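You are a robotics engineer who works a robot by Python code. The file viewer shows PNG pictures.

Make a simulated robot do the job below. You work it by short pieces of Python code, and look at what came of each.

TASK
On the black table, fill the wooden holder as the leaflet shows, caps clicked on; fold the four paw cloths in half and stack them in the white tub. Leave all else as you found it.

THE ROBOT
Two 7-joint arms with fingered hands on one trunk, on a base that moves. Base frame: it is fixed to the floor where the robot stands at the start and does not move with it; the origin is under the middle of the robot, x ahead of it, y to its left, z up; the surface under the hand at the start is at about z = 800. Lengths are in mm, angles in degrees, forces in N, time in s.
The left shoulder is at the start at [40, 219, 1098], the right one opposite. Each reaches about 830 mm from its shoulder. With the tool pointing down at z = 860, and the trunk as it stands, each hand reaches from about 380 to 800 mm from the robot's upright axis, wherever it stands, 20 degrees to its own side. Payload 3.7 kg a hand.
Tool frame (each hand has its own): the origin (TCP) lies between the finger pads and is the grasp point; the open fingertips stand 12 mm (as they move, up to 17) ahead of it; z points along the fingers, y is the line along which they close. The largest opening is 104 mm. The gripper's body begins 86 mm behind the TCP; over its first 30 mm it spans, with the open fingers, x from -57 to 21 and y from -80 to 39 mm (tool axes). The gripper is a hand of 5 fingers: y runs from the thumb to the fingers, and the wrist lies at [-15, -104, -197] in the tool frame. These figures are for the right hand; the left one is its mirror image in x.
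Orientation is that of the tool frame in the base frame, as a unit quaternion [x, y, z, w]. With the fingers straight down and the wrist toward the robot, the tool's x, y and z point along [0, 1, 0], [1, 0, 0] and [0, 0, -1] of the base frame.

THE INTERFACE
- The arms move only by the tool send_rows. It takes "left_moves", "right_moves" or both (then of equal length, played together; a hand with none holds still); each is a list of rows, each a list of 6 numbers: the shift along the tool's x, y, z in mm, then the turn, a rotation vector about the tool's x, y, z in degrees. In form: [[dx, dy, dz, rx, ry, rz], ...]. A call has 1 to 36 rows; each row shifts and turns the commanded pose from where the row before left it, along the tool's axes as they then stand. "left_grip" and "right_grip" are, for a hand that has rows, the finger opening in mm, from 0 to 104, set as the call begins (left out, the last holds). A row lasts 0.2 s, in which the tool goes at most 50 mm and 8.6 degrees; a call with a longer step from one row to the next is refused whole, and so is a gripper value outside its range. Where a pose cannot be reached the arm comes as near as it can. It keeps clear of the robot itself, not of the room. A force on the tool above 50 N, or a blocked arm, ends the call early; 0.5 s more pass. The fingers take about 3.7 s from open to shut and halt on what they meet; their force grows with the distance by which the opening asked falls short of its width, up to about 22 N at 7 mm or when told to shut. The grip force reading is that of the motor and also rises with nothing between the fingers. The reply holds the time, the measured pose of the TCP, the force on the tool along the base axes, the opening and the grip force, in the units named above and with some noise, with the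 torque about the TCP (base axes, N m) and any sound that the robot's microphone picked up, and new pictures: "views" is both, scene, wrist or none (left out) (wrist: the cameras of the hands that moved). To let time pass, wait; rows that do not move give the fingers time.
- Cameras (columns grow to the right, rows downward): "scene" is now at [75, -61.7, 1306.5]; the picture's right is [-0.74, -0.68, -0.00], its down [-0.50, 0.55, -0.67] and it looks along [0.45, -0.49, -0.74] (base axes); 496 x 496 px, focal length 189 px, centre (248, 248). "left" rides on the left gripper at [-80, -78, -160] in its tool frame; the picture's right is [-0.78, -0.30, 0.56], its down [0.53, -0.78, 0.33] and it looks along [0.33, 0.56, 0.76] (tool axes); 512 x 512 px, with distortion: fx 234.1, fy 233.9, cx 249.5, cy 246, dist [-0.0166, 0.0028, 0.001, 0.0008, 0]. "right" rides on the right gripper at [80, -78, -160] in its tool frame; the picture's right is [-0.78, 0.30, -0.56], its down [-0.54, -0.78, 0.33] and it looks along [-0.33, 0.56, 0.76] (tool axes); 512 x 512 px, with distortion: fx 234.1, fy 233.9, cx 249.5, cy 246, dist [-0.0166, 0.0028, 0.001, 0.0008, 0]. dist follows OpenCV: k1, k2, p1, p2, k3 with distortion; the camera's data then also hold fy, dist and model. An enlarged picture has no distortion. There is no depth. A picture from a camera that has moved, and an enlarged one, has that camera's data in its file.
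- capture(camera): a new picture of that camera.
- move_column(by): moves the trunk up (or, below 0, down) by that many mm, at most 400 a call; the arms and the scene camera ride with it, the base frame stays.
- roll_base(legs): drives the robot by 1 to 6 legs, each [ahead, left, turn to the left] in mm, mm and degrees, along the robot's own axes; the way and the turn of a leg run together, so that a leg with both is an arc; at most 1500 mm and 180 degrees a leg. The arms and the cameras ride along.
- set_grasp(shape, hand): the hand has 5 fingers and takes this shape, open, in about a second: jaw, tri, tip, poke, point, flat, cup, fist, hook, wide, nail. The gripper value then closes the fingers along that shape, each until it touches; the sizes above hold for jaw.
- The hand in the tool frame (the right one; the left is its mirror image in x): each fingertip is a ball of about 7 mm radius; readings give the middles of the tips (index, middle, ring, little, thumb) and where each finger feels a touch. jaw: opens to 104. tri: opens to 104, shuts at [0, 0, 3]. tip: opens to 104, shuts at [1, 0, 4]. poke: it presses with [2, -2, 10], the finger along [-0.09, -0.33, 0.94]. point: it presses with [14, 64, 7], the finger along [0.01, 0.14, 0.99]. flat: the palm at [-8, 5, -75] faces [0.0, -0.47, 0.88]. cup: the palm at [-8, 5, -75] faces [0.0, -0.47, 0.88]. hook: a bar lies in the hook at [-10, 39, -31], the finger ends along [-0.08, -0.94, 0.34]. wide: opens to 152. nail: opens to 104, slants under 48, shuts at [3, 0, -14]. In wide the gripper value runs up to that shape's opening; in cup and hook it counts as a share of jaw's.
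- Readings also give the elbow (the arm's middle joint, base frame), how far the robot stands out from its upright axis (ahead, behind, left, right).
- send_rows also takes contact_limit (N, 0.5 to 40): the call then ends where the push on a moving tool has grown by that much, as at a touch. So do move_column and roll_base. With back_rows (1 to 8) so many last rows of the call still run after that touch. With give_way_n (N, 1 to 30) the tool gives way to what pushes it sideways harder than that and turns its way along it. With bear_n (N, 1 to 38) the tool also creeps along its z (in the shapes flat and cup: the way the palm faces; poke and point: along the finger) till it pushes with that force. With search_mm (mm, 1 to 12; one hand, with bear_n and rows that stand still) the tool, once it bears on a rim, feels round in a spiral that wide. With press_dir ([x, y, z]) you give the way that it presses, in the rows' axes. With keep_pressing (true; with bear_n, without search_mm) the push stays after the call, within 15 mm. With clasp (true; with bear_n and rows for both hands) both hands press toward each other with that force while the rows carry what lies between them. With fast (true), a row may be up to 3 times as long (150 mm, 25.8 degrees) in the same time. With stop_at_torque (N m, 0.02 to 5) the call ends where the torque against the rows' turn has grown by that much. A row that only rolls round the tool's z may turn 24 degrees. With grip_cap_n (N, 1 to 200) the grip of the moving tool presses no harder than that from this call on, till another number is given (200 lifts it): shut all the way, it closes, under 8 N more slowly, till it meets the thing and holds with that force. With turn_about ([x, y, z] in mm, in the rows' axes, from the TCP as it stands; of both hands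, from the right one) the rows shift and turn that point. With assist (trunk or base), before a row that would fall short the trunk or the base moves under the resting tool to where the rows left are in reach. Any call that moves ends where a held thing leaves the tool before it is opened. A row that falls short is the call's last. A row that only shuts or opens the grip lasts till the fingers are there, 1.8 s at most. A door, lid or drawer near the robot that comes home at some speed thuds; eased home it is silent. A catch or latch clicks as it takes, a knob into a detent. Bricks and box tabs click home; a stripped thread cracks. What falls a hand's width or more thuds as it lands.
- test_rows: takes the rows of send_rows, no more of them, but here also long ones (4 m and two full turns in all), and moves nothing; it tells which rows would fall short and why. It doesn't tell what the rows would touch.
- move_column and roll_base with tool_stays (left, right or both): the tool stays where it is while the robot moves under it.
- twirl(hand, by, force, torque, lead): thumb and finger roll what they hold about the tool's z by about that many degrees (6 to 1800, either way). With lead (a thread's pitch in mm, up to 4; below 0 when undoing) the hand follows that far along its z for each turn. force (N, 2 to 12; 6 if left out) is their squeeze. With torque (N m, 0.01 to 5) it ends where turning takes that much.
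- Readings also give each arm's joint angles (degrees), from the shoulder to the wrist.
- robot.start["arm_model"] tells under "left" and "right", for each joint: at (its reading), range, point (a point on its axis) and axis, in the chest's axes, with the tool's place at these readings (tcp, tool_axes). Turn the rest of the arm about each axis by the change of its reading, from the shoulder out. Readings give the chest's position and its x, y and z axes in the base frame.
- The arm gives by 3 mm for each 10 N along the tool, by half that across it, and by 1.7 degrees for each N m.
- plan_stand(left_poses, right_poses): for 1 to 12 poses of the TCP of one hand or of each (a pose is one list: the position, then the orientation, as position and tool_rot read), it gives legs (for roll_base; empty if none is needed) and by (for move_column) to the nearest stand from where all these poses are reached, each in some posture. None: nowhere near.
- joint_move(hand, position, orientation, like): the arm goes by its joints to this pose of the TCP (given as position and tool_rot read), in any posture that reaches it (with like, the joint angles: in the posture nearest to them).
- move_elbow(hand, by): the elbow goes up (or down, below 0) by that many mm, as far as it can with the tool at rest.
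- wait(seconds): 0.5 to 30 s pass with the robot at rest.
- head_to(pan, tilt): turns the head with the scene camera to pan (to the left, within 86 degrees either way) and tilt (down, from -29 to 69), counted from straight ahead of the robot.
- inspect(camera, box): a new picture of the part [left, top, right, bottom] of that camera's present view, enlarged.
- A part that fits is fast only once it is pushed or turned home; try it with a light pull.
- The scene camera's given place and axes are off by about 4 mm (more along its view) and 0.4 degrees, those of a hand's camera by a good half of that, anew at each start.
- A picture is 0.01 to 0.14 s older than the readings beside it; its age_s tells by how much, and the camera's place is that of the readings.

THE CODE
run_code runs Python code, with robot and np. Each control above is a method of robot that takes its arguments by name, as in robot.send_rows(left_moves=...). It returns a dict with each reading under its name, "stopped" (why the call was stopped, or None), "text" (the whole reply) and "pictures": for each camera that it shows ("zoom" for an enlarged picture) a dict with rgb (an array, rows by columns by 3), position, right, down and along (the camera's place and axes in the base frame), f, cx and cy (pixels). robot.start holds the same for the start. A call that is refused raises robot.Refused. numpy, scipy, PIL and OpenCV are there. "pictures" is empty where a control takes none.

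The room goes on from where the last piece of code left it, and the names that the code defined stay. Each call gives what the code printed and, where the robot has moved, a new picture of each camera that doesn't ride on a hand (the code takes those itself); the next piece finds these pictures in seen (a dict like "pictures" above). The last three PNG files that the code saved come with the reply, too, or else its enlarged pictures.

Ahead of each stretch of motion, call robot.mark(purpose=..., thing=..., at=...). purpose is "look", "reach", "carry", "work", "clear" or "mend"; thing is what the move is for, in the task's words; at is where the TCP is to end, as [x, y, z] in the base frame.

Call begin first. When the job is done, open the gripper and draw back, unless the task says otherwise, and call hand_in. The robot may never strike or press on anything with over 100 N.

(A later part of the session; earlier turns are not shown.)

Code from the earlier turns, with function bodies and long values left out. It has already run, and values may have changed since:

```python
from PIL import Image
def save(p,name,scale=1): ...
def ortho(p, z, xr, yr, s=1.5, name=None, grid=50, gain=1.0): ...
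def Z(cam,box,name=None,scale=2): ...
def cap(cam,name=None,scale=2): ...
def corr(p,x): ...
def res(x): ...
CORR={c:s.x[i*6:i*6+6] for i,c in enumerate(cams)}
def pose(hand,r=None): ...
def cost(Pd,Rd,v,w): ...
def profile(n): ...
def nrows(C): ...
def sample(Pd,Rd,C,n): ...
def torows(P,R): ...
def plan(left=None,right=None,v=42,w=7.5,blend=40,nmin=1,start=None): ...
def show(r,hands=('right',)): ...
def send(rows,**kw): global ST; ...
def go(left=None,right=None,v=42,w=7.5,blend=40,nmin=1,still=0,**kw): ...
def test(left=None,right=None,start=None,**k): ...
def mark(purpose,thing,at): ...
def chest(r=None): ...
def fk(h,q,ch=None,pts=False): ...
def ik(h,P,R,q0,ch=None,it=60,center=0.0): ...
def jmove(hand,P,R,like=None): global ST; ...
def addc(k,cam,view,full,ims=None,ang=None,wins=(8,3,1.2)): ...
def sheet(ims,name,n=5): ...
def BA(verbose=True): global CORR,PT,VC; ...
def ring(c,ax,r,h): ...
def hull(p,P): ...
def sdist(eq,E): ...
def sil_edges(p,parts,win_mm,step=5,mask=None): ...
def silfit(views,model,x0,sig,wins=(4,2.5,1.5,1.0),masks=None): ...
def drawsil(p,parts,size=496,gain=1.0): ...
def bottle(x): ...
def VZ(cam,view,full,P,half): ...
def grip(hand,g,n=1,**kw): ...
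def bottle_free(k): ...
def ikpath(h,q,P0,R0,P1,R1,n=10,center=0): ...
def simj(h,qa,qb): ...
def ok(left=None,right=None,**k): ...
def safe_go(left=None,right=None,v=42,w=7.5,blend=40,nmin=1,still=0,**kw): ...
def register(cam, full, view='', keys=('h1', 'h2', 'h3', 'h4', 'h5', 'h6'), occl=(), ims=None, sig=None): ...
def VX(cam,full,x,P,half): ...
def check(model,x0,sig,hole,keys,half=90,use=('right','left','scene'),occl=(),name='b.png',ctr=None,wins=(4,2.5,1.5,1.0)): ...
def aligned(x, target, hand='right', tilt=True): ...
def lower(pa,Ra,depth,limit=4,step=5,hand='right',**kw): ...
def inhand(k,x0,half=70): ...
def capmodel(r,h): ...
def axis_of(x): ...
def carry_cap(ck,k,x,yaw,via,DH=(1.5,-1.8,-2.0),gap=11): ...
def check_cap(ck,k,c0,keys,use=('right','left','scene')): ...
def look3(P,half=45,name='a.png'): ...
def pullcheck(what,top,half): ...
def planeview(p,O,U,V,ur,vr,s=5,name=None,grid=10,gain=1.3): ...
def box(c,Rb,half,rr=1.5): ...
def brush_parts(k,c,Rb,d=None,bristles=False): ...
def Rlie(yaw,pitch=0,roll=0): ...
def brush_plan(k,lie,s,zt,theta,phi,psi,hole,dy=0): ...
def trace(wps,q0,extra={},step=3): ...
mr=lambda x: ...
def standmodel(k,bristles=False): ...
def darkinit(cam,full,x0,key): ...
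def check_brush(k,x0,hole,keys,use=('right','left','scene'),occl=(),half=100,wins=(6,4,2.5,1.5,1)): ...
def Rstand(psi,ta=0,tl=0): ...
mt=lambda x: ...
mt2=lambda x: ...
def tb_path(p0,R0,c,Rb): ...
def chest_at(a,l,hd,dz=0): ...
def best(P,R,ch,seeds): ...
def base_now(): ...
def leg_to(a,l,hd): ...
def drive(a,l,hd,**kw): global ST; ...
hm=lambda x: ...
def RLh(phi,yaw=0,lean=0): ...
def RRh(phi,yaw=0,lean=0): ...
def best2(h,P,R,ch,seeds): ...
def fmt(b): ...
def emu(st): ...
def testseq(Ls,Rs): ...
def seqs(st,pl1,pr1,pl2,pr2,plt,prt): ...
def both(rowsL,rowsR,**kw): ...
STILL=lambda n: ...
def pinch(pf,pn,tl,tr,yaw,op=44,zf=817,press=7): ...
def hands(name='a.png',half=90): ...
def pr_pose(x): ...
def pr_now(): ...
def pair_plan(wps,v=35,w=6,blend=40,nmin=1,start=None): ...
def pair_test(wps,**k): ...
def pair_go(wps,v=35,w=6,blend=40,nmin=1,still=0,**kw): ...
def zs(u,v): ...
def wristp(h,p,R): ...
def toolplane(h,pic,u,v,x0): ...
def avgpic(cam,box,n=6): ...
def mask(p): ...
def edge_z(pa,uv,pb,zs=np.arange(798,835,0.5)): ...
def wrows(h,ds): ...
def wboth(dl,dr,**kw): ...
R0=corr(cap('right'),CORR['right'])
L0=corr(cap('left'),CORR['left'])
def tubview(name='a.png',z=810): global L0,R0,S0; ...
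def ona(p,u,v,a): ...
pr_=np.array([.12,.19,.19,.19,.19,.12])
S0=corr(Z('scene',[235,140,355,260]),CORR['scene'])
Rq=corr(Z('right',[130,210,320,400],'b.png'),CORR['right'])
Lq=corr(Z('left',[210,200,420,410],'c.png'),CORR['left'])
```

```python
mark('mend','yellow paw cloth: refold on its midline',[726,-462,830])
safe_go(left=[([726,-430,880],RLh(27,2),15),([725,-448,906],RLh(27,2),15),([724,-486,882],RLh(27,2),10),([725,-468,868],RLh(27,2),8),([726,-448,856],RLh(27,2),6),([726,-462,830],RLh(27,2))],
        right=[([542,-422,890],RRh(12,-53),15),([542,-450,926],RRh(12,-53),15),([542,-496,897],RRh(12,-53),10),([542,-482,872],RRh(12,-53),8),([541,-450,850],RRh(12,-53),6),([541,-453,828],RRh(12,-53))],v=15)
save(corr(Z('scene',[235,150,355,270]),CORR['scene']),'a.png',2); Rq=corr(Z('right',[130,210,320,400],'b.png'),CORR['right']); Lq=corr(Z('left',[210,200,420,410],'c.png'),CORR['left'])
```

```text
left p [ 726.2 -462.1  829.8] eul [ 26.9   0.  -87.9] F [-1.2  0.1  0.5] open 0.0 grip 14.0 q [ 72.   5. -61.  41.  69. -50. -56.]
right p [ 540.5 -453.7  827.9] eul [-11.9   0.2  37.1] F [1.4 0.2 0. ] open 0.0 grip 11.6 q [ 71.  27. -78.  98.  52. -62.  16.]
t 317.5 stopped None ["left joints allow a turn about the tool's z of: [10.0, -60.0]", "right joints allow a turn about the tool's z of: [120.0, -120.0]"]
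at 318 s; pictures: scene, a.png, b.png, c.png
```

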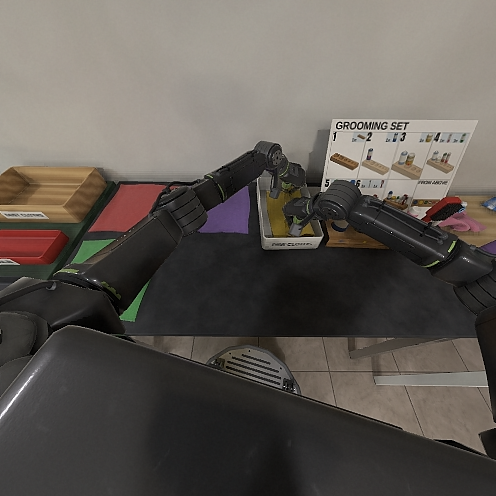

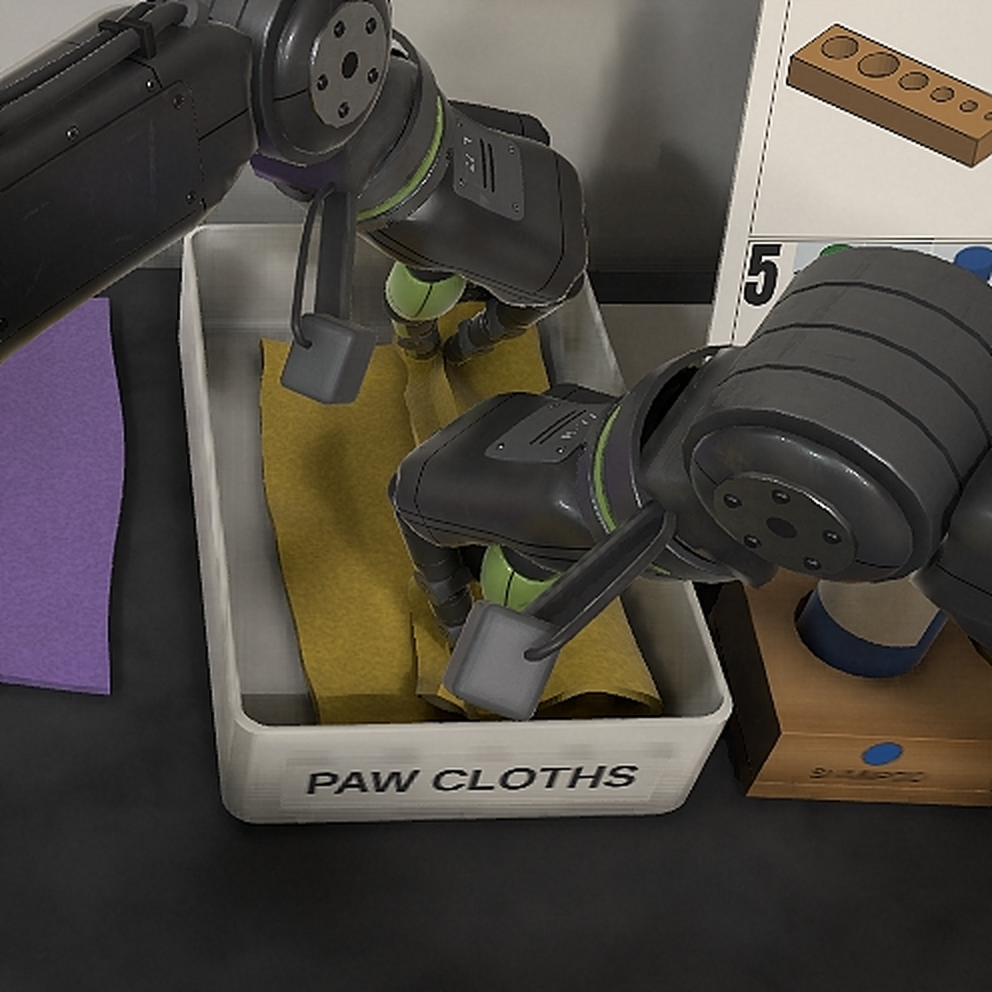

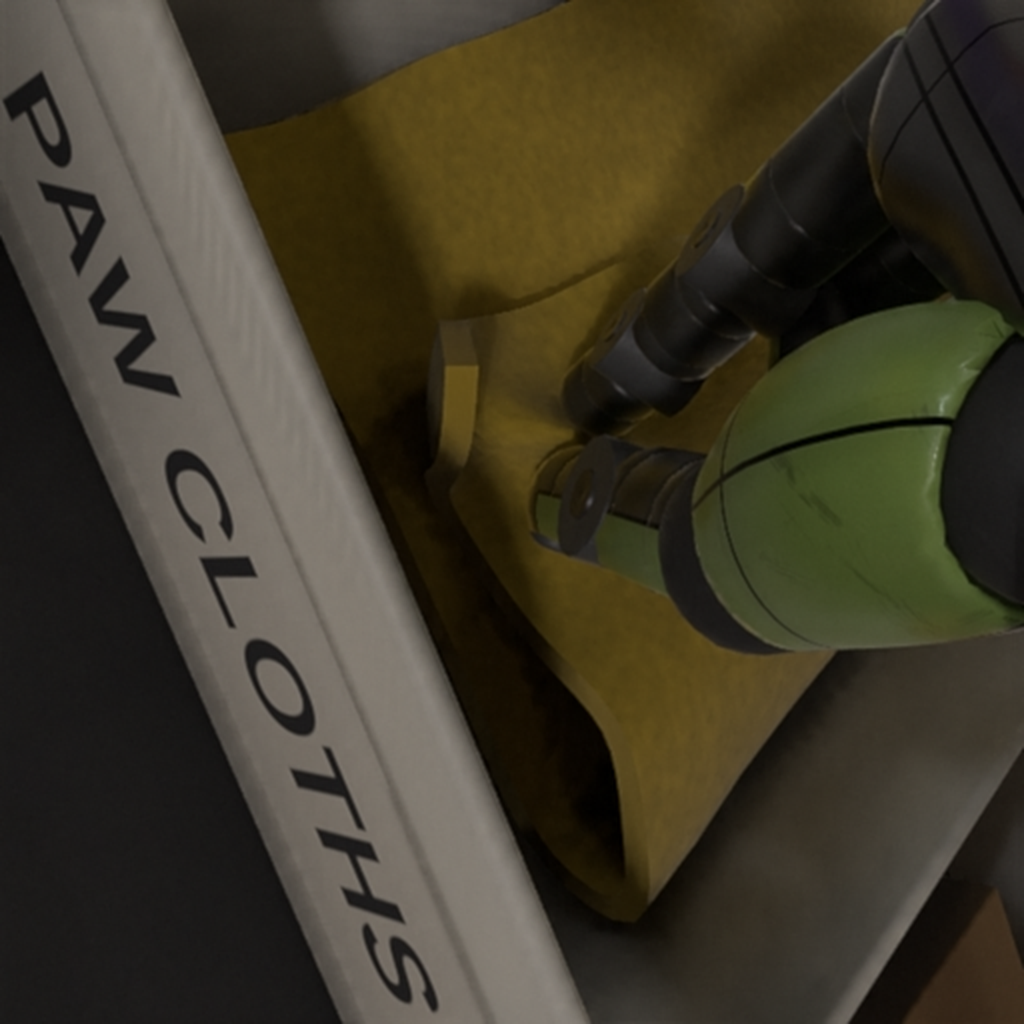

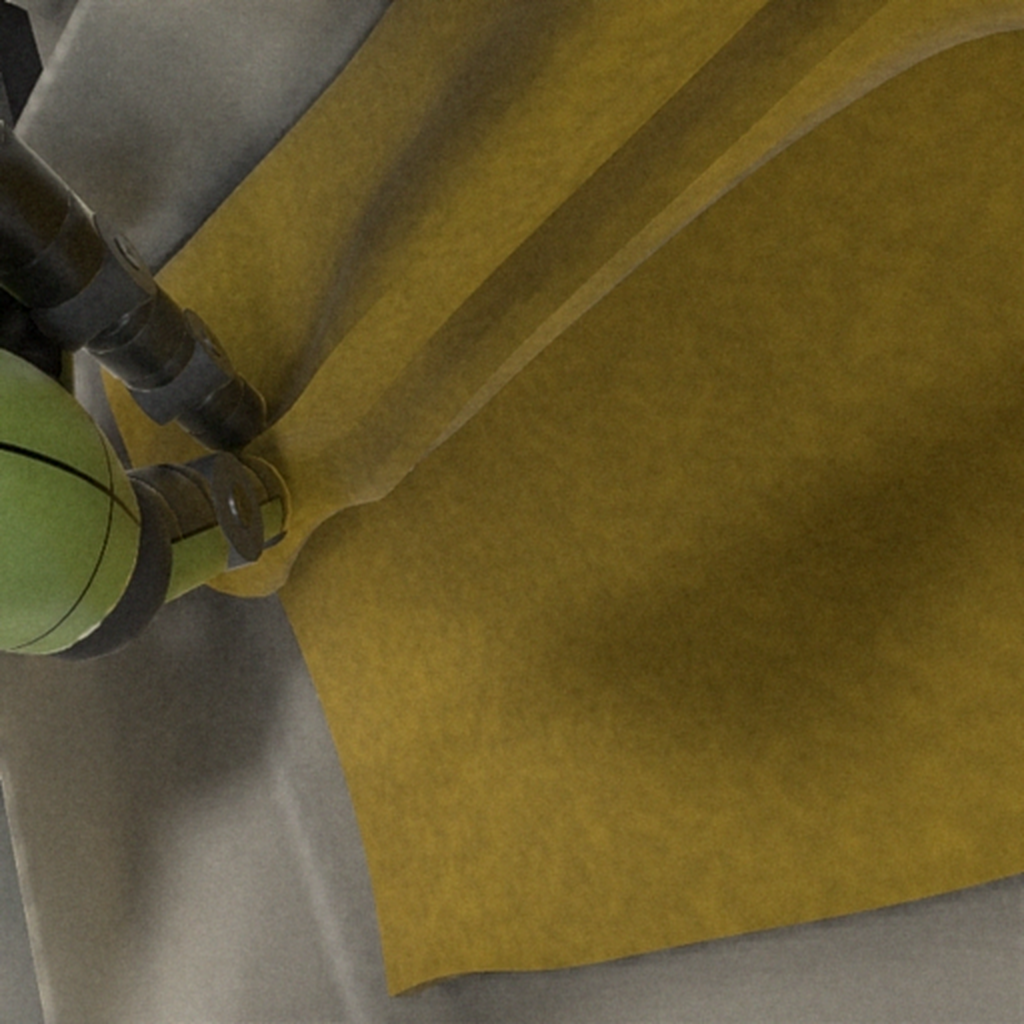

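```python
mark('mend','yellow paw cloth: untuck the far edge',[723,-463,828])
safe_go(left=[([723,-452,858],RLh(27,2),10),([722,-426,856],RLh(27,2),6),([722,-440,843],RLh(27,2),8),([724,-464,828],RLh(27,2))],v=10)
save(corr(Z('scene',[235,150,355,270]),CORR['scene']),'a.png',2); Rq=corr(Z('right',[130,210,320,400],'b.png'),CORR['right']); Lq=corr(Z('left',[210,200,420,410],'c.png'),CORR['left'])
```

```text
left p [ 723.8 -465.1  828.4] eul [ 26.9   0.  -87.9] F [-0.6 -0.2 -0.4] open 0.0 grip 14.0 q [ 72.   5. -62.  41.  69. -49. -55.]
t 321.1 stopped None ["left joints allow a turn about the tool's z of: [10.0, -50.0]"]
at 321 s; pictures: scene, a.png, b.png, c.png
```

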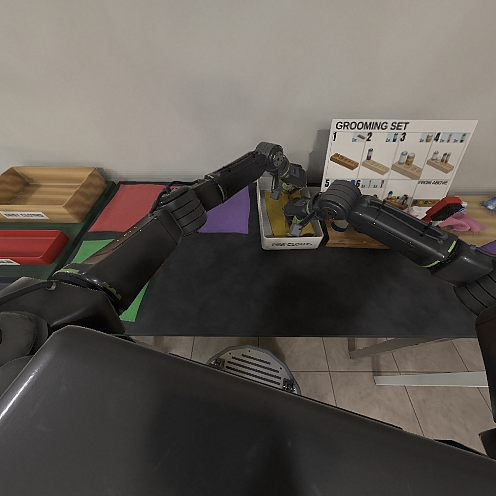

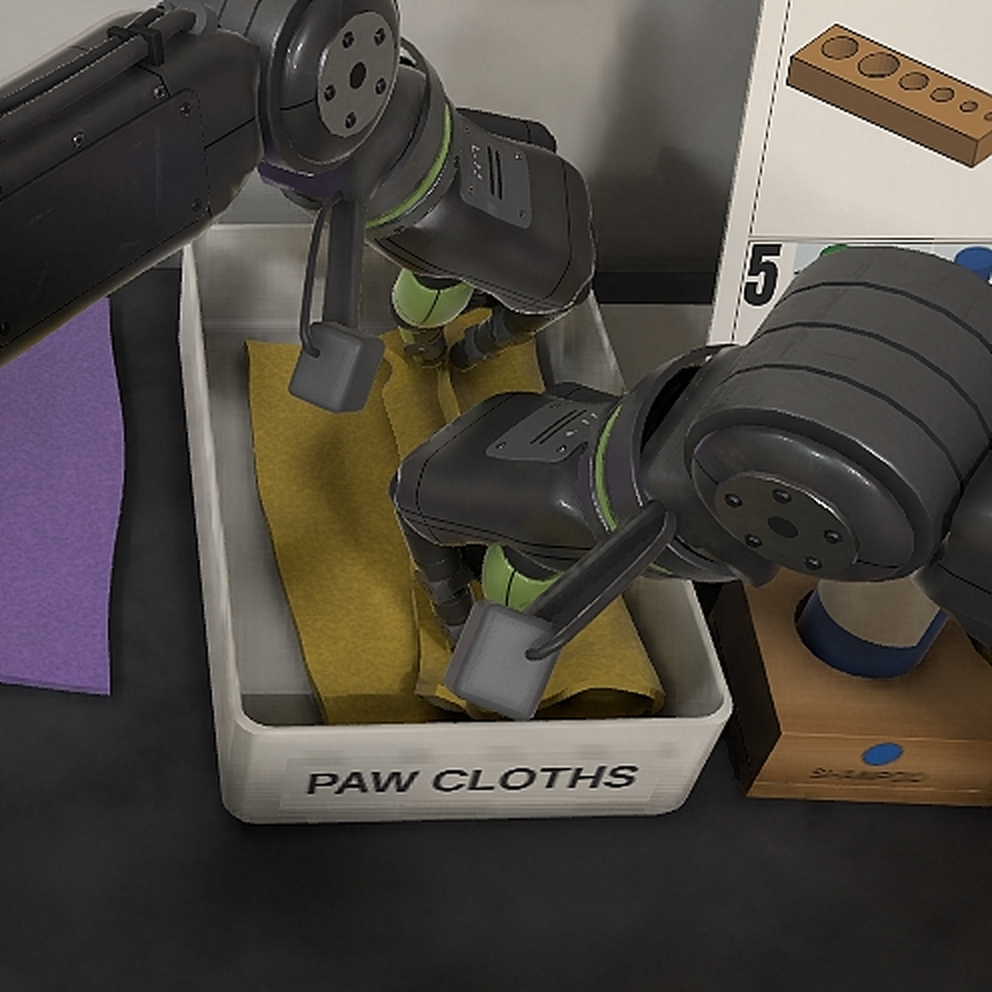

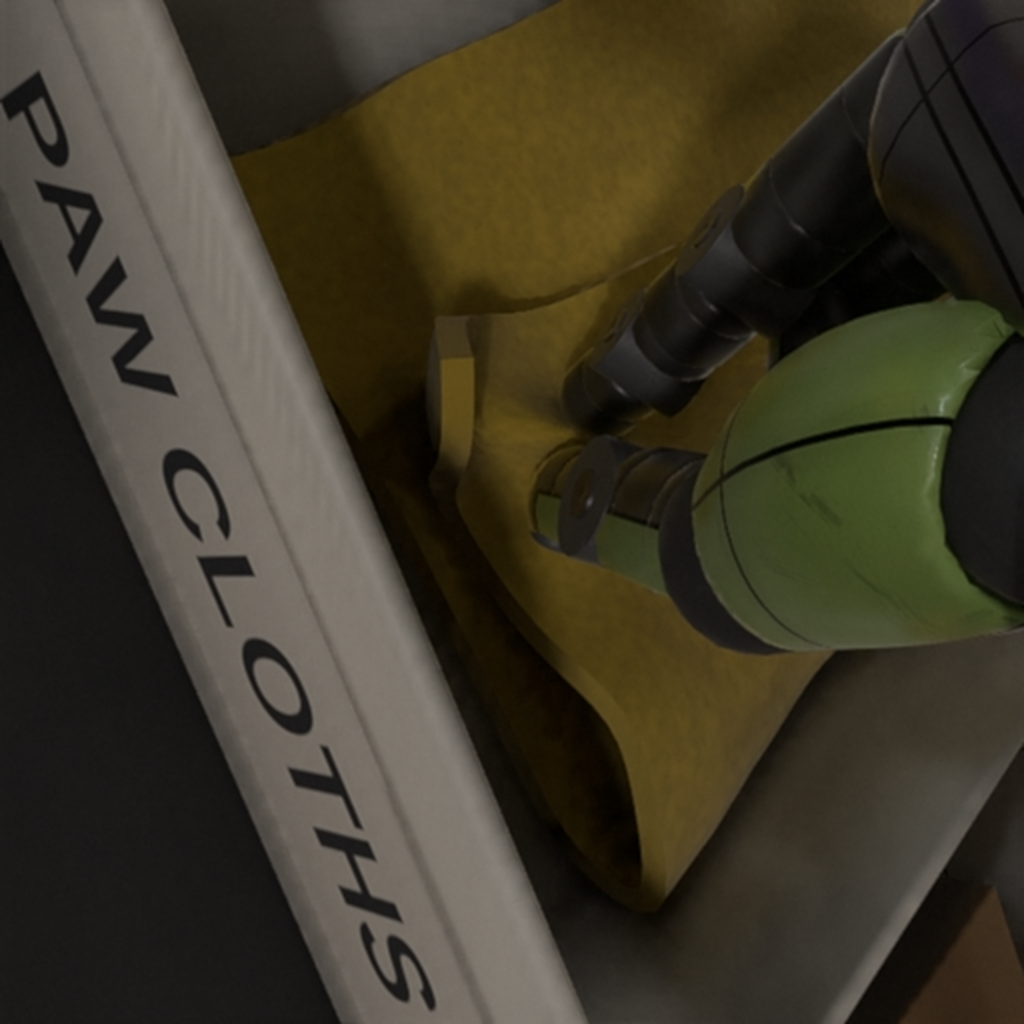

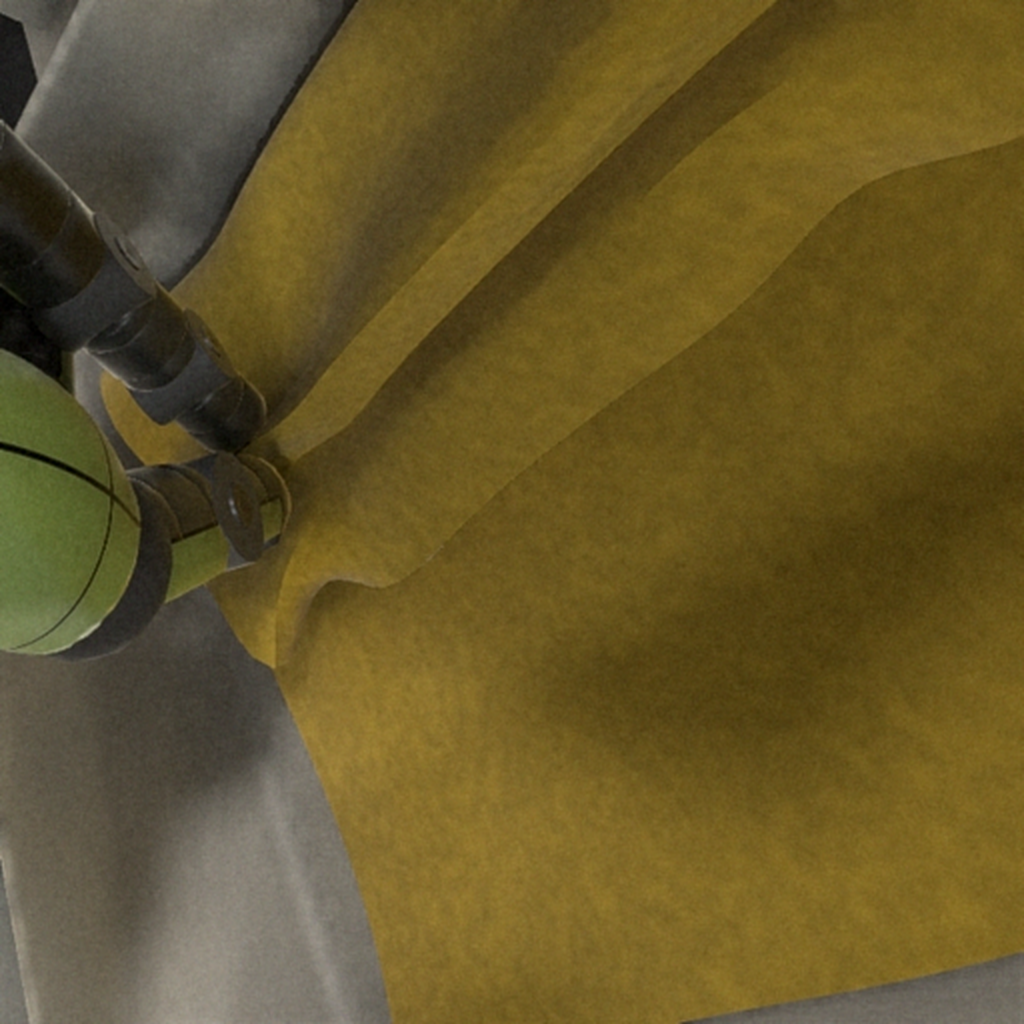

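```python
mark('mend','yellow paw cloth: bring its edges together',[724,-416,827])
safe_go(left=[([724,-416,827],RLh(27,2))],right=[([541,-417,827],RRh(12,-53))],v=8)
save(corr(Z('scene',[235,150,355,270]),CORR['scene']),'a.png',2); Rq=corr(Z('right',[130,210,320,400],'b.png'),CORR['right']); Lq=corr(Z('left',[210,200,420,410],'c.png'),CORR['left'])
```

```text
left p [ 724.  -415.3  826.9] eul [ 26.9   0.  -88.3] F [-0.6 -0.9 -0.2] open 0.0 grip 13.7 q [ 69.  14. -61.  52.  70. -51. -54.]
right p [ 541.2 -416.2  826.8] eul [-12.   -0.   36.8] F [ 0.6  0.  -0.1] open 0.0 grip 11.7 q [ 71.  22. -79.  97.  49. -64.  21.]
t 323.2 stopped None ["left joints allow a turn about the tool's z of: [20.0, -60.0]", "right joints allow a turn about the tool's z of: [130.0, -110.0]"]
at 323 s; pictures: scene, a.png, b.png, c.png
```

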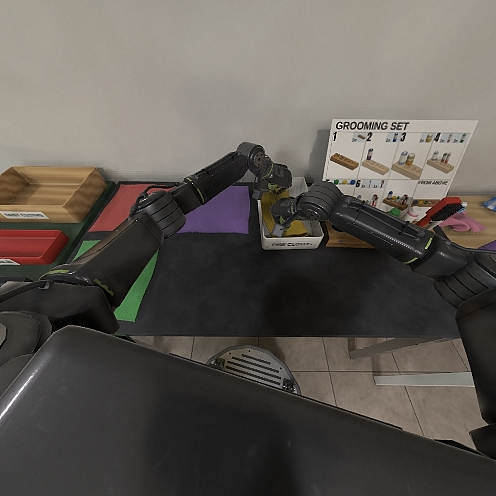

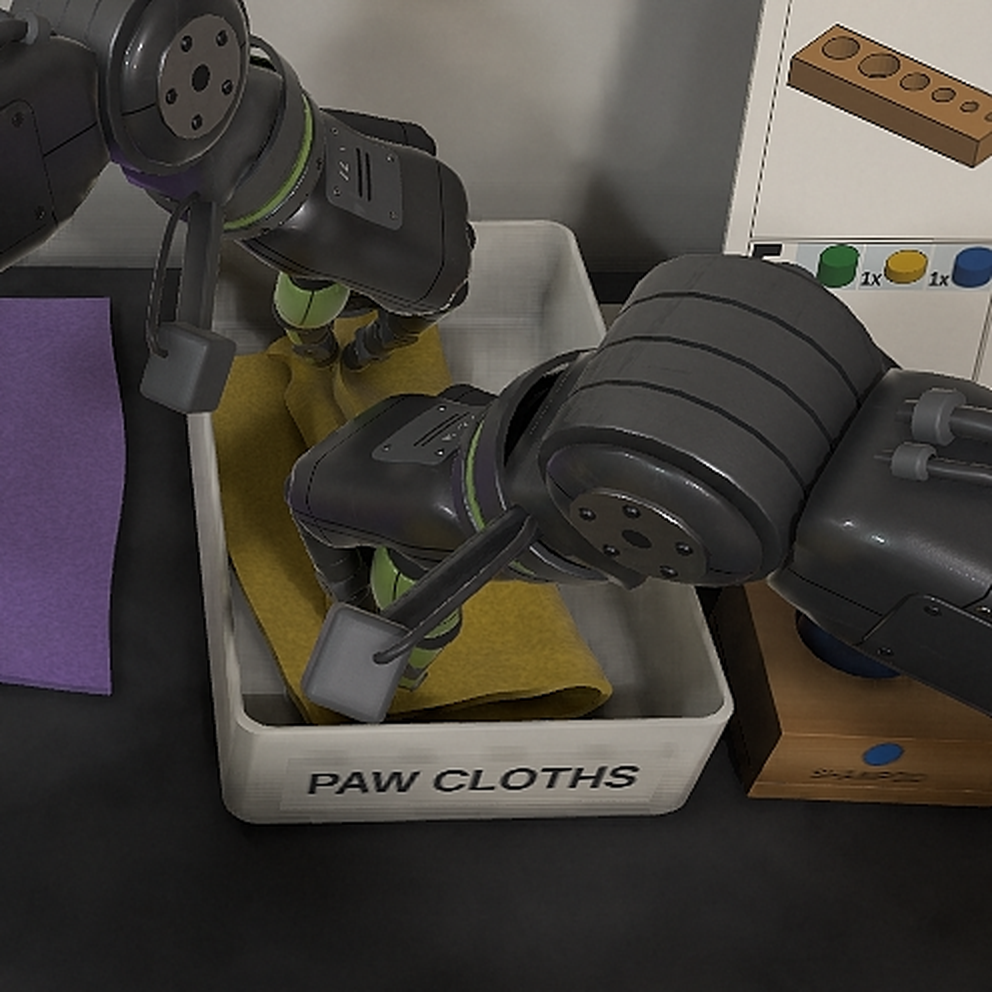

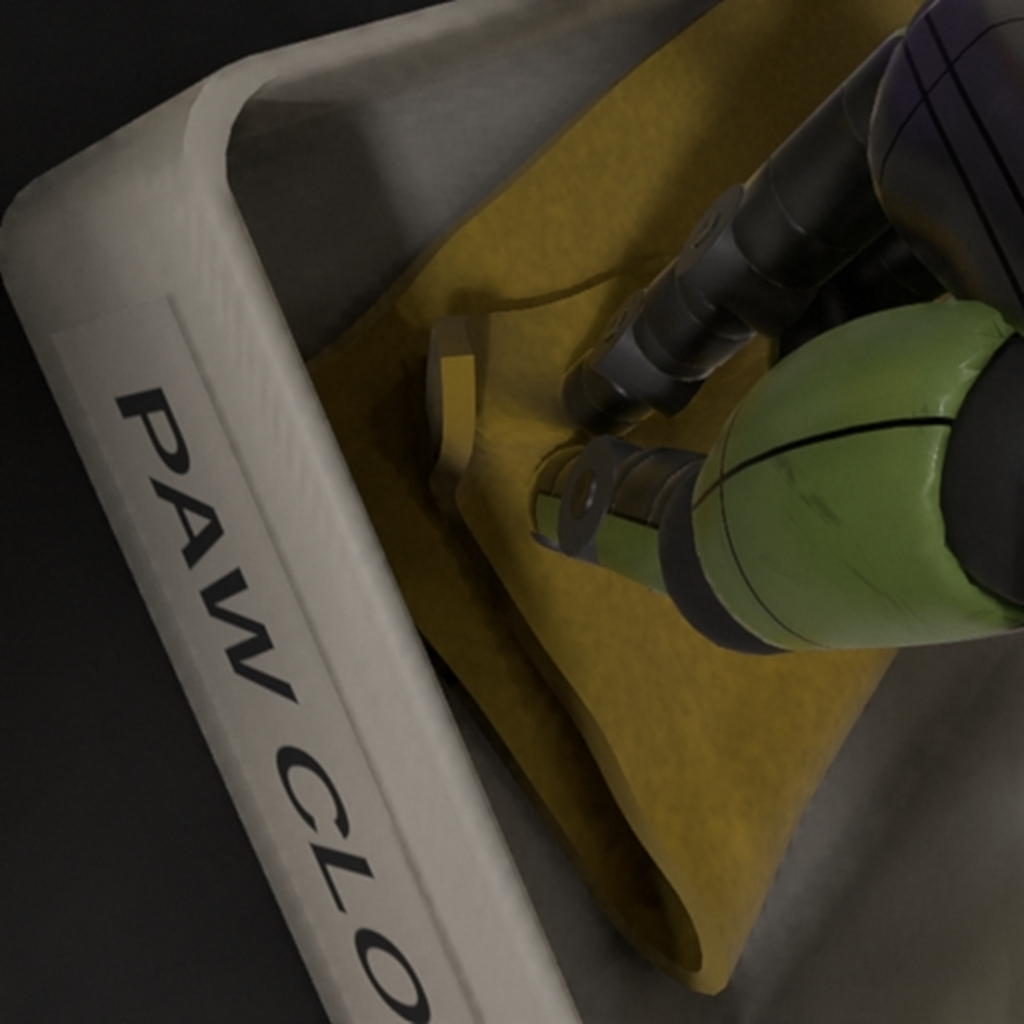

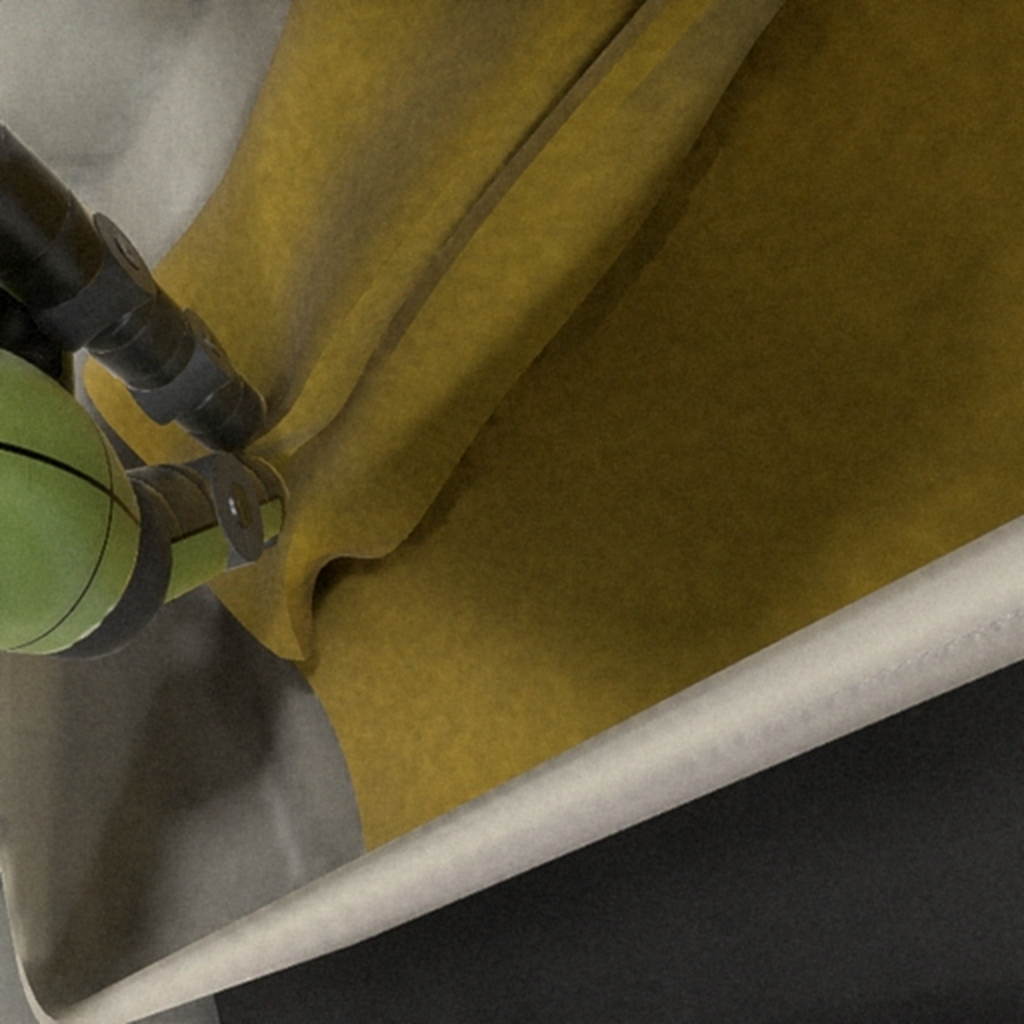

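```python
mark('mend','yellow paw cloth: far end',[725,-460,823])
send({'left_moves':STILL(5)},bear_n=4)
pr_=np.array([.1,.16,.16,.16,.16,.16,.1])
send({'left_moves':wrows('left',[np.array([-2,-46,0])*k for k in pr_])},bear_n=3)
pl,_=pose('left')
safe_go(left=[([722,pl[1]+1,852],RLh(27,2),8),([722,-440,856],RLh(27,2))],v=12)
tubview('b.png',z=804); save(S0,'a.png',2); Lq=corr(Z('left',[210,200,450,440],'c.png'),CORR['left'])
```

```text
left p [ 726.1 -415.4  823. ] eul [ 26.9   0.  -88.4] F [-1.3 -0.3  2.2] open 0.0 grip 14.2 q [ 69.  14. -61.  51.  70. -51. -56.]
t 324.7 stopped None ['left_mean force: [-1.26, 0.07, 1.08]', 'right_mean force: [0.9, -0.15, -0.06]', "left joints allow a turn about the tool's z of: [20.0, -60.0]"]
left p [ 724.8 -460.9  822.4] eul [ 26.9   0.1 -88.3] F [-1.2  1.5  2.8] open 0.0 grip 14.2 q [ 72.   5. -61.  41.  69. -49. -57.]
t 326.5 stopped None ["left joints allow a turn about the tool's z of: [10.0, -40.0]"]
left p [ 722.8 -440.   854.2] eul [ 27.   -0.2 -88. ] F [-0.4 -0.1 -1. ] open 0.0 grip 14.0 q [ 72.  11. -60.  50.  68. -53. -52.]
t 328.0 stopped None ["left joints allow a turn about the tool's z of: [20.0, -70.0]"]
at 328 s; pictures: scene, b.png, a.png, c.png
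```

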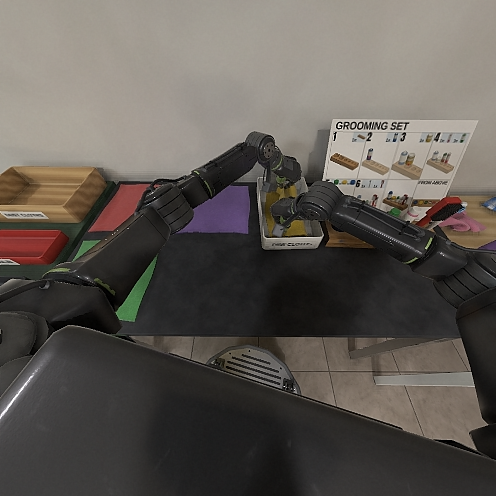

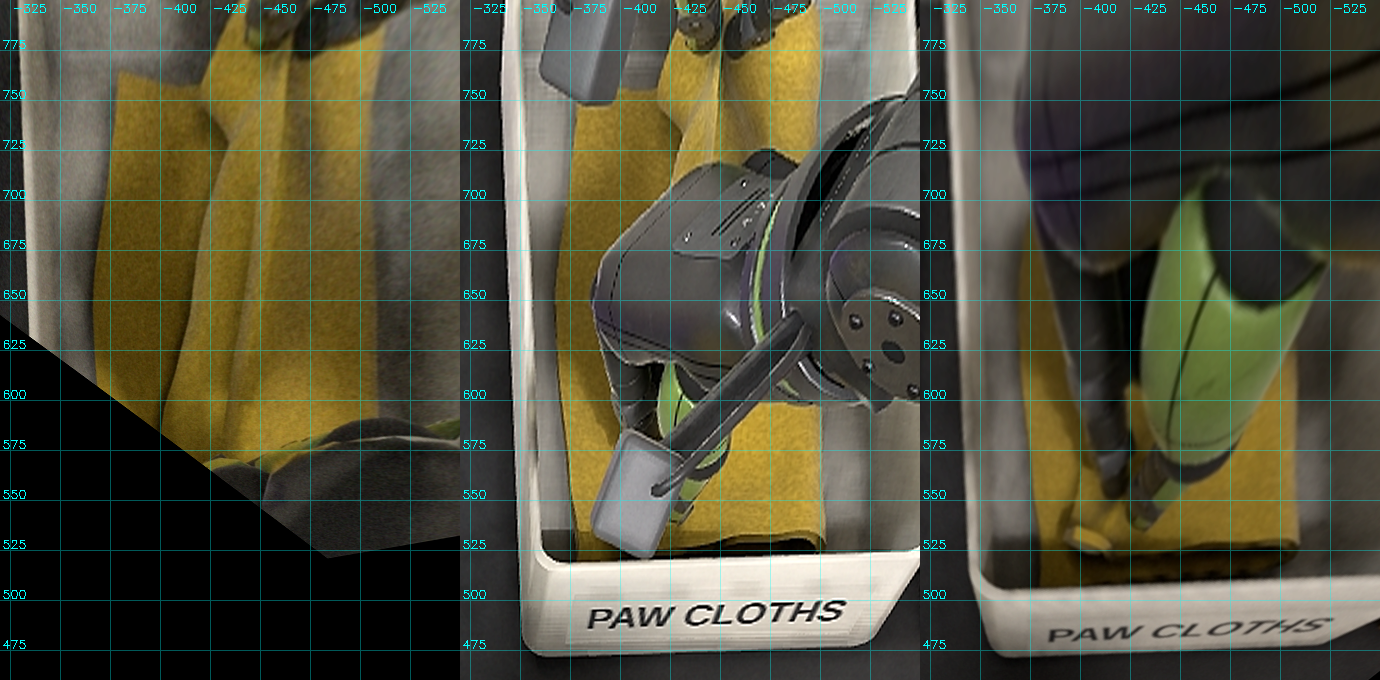

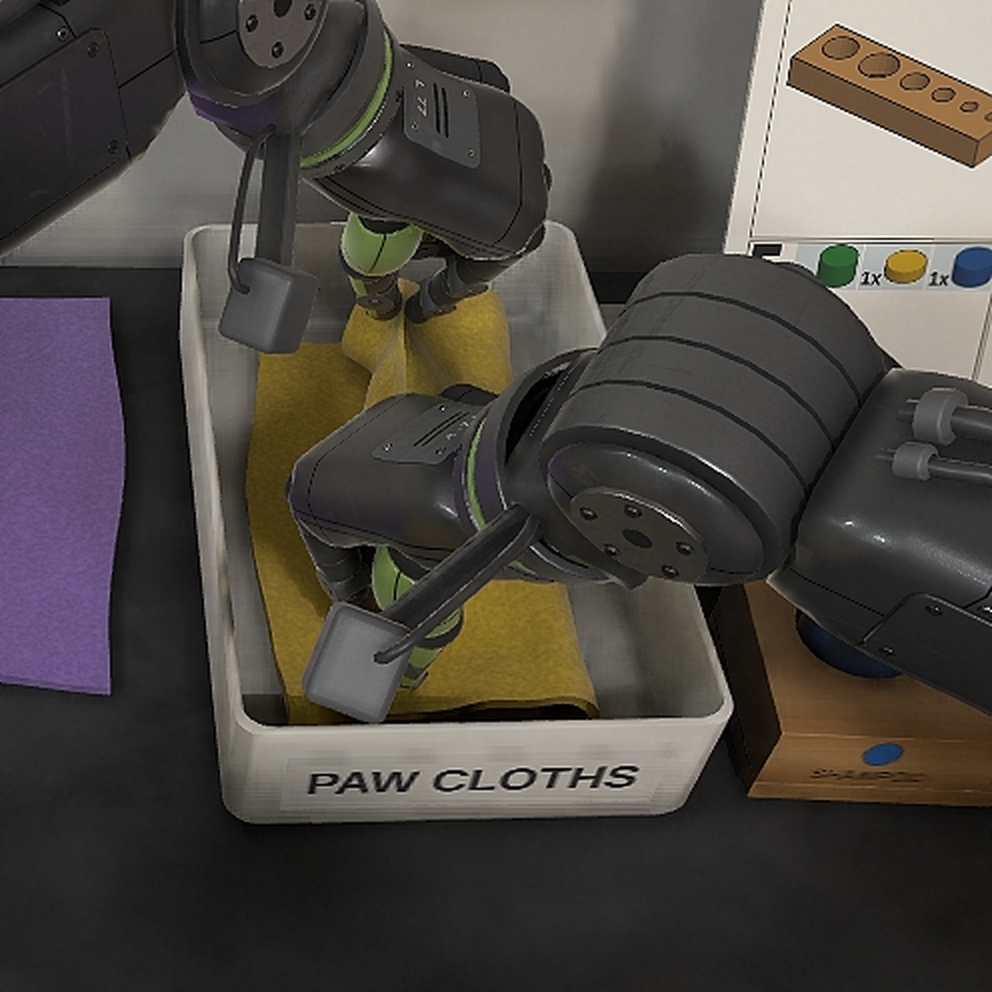

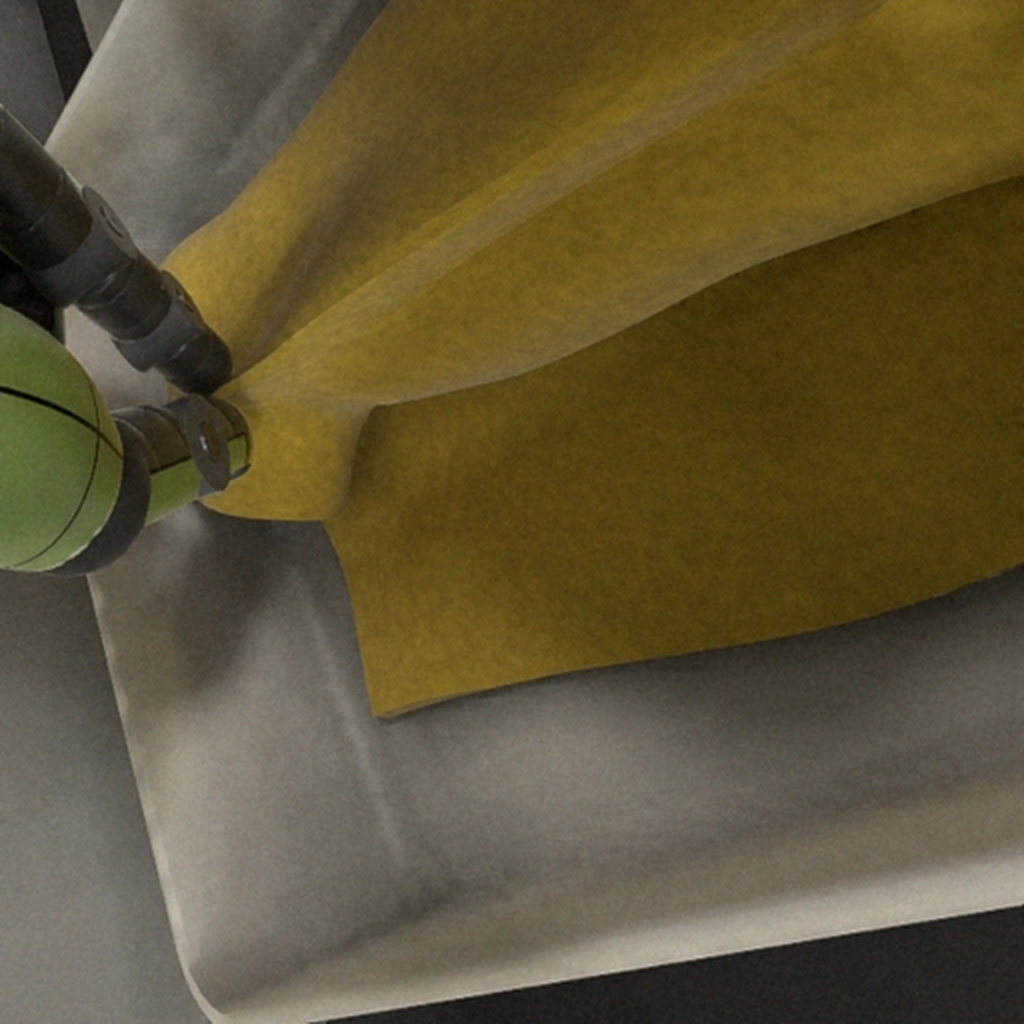

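```python
mark('mend','yellow paw cloth: bring its edges together',[724,-414,828])
safe_go(left=[([722,-425,861],RLh(27,2),10),([722,-384,859],RLh(27,2),5),([722,-394,843],RLh(27,2),8),([724,-415,828],RLh(27,2))],
        right=[([541,-410,833],RRh(12,-53),3),([540,-403,833],RRh(12,-53),3),([540,-404,826],RRh(12,-53))],v=10)
tubview('b.png',z=806); save(S0,'a.png',2); Lq=corr(Z('left',[210,200,450,440],'c.png'),CORR['left'])
```

```text
left p [ 723.7 -414.9  828.5] eul [ 27.3  -0.2 -88.1] F [-0.9  0.3  0.4] open 0.0 grip 13.9 q [ 68.  14. -59.  53.  68. -52. -54.]
right p [ 540.6 -403.3  826.4] eul [-12.   -0.   36.8] F [0.8 0.2 0.3] open 0.0 grip 11.9 q [ 71.  20. -79.  96.  48. -65.  22.]
t 330.8 stopped None ["left joints allow a turn about the tool's z of: [30.0, -60.0]", "right joints allow a turn about the tool's z of: [120.0, -110.0]"]
at 331 s; pictures: scene, b.png, a.png, c.png
```

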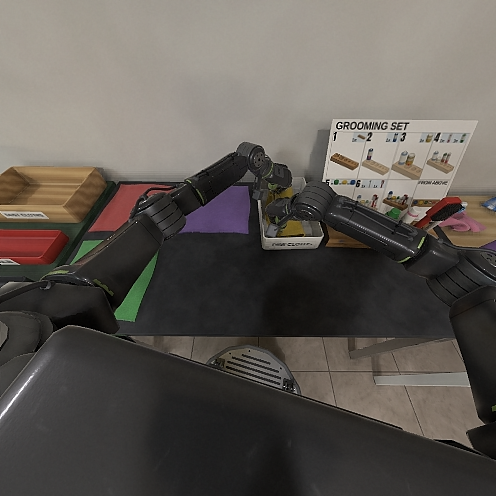

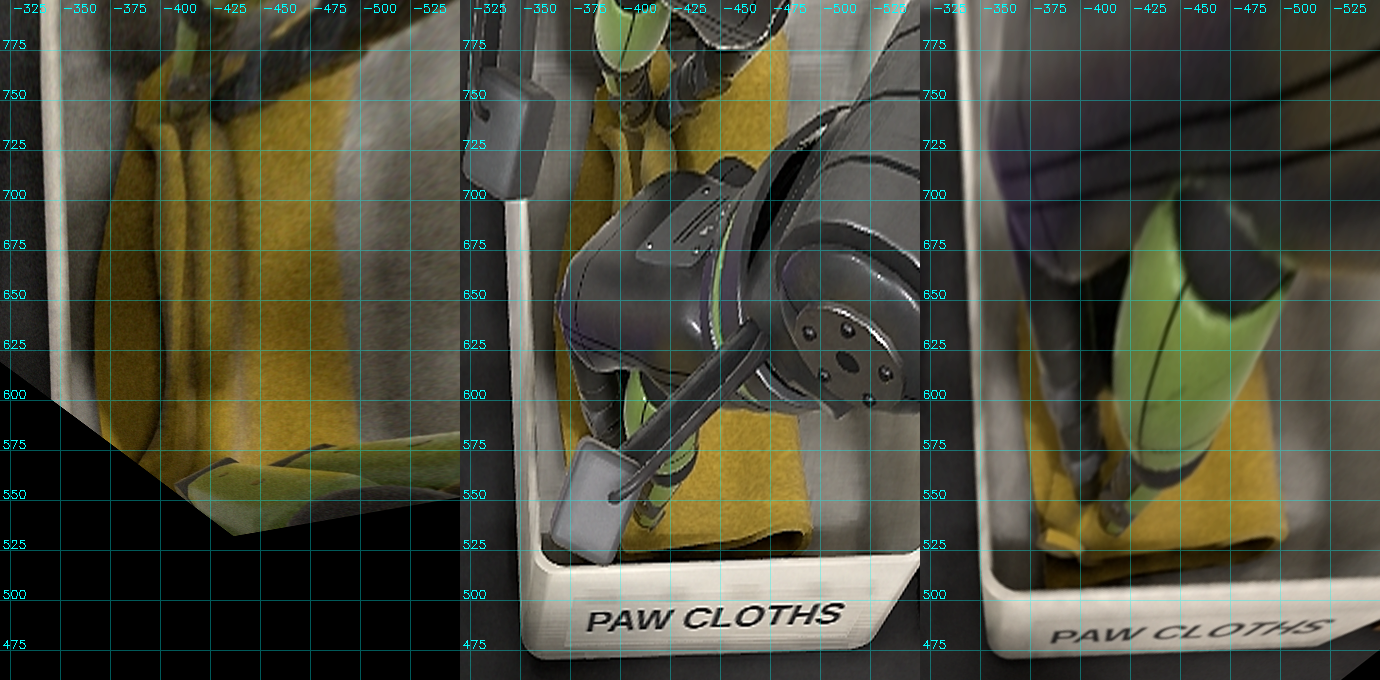

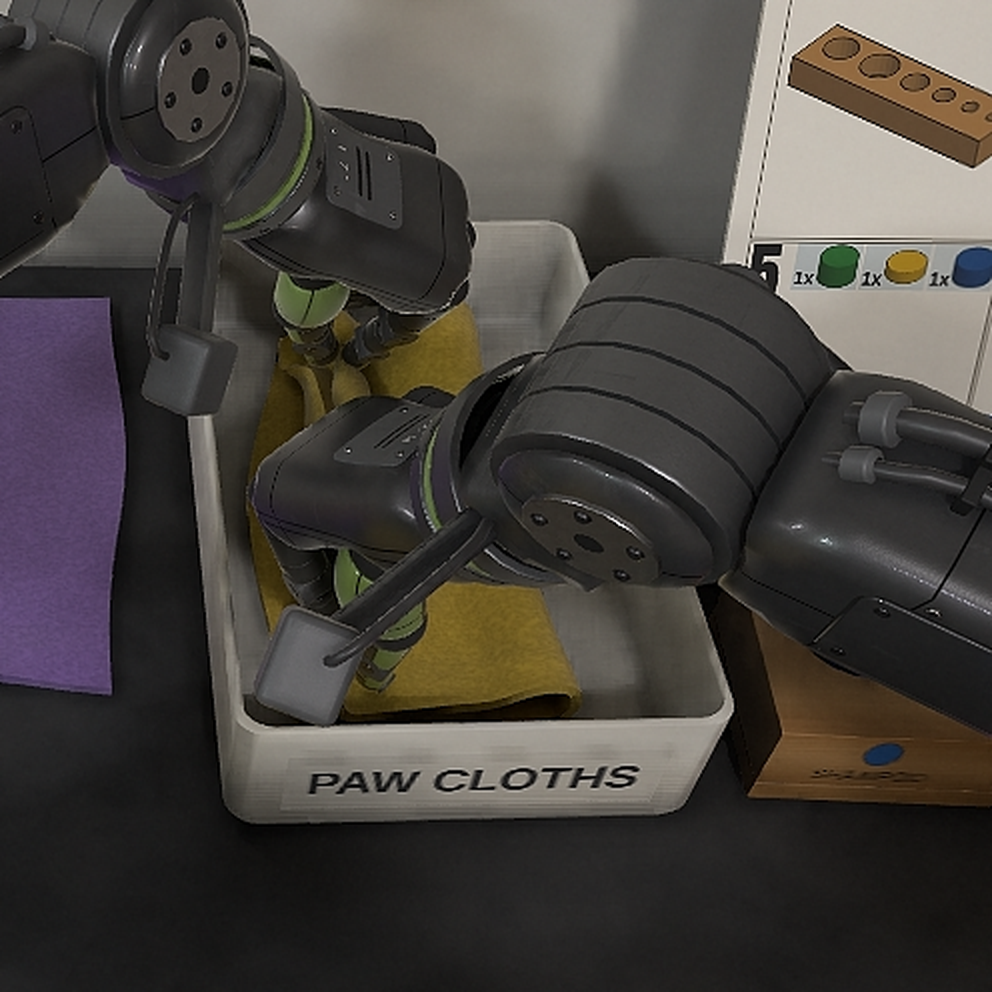

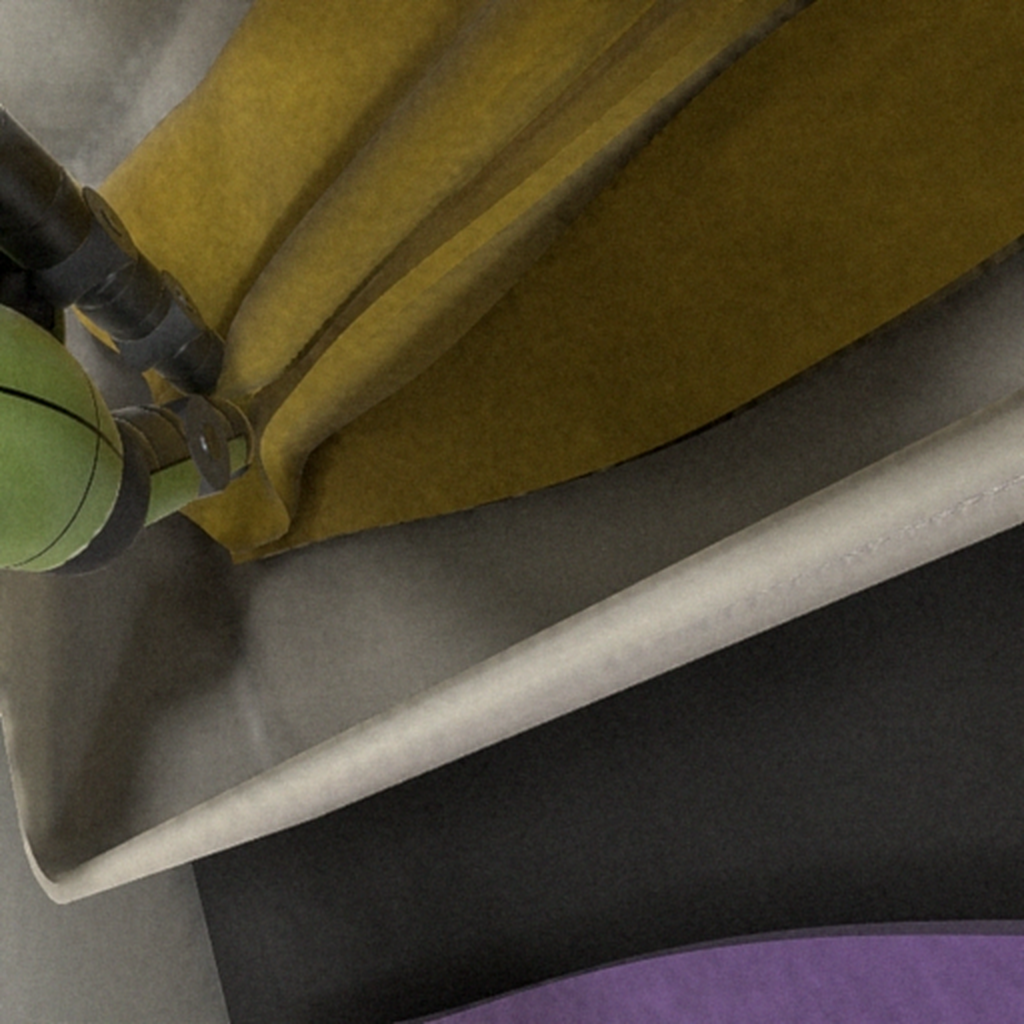

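```python
mark('clear','yellow paw cloth',[722,-405,890])
wboth([[0,0,0],[0,0,0],[0,0,1],[0,0,2],[0,0,3]],[[0,0,0],[0,0,0],[0,0,1],[0,0,2],[0,0,3]],left_grip=28,right_grip=26)
safe_go(left=[([723,-413,870],RLh(27,2),15),([720,-385,900],RLh(27,6))],right=[([541,-404,868],RRh(12,-53),15),([535,-375,900],RRh(12,-53))],v=20,left_grip=28,right_grip=28)
tubview('b.png',z=808); save(S0,'a.png',2); Image.fromarray(np.hstack([L0['rgb'],R0['rgb']])).resize((1536,768),Image.LANCZOS).save('c.png')
```

```text
left p [ 723.6 -414.4  833.9] eul [ 27.3  -0.2 -88.1] F [ 0.4 -0.2 -0.9] open 30.8 grip 0.2 q [ 69.  15. -59.  54.  68. -52. -53.]
right p [ 540.1 -403.7  831.6] eul [-12.   -0.   36.7] F [-0.6 -0.  -0.3] open 27.7 grip 0.1 q [ 71.  20. -79.  97.  48. -66.  22.]
t 332.8 stopped None ["left joints allow a turn about the tool's z of: [30.0, -60.0]", "right joints allow a turn about the tool's z of: [120.0, -110.0]"]
left p [ 719.9 -385.3  900.3] eul [ 26.9   0.1 -83.8] F [-0.   0.1 -1. ] open 30.8 grip 0.1 q [ 74.  21. -60.  64.  67. -59. -42.]
right p [ 534.9 -374.2  900. ] eul [-11.9   0.1  37.1] F [-0.1 -0.  -0.2] open 28.1 grip 0.0 q [ 78.  16. -75.  98.  54. -74.  24.]
t 334.4 stopped None ["left joints allow a turn about the tool's z of: [40.0, -50.0]", "right joints allow a turn about the tool's z of: [120.0, -110.0]"]
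at 334 s; pictures: scene, b.png, a.png, c.png
```

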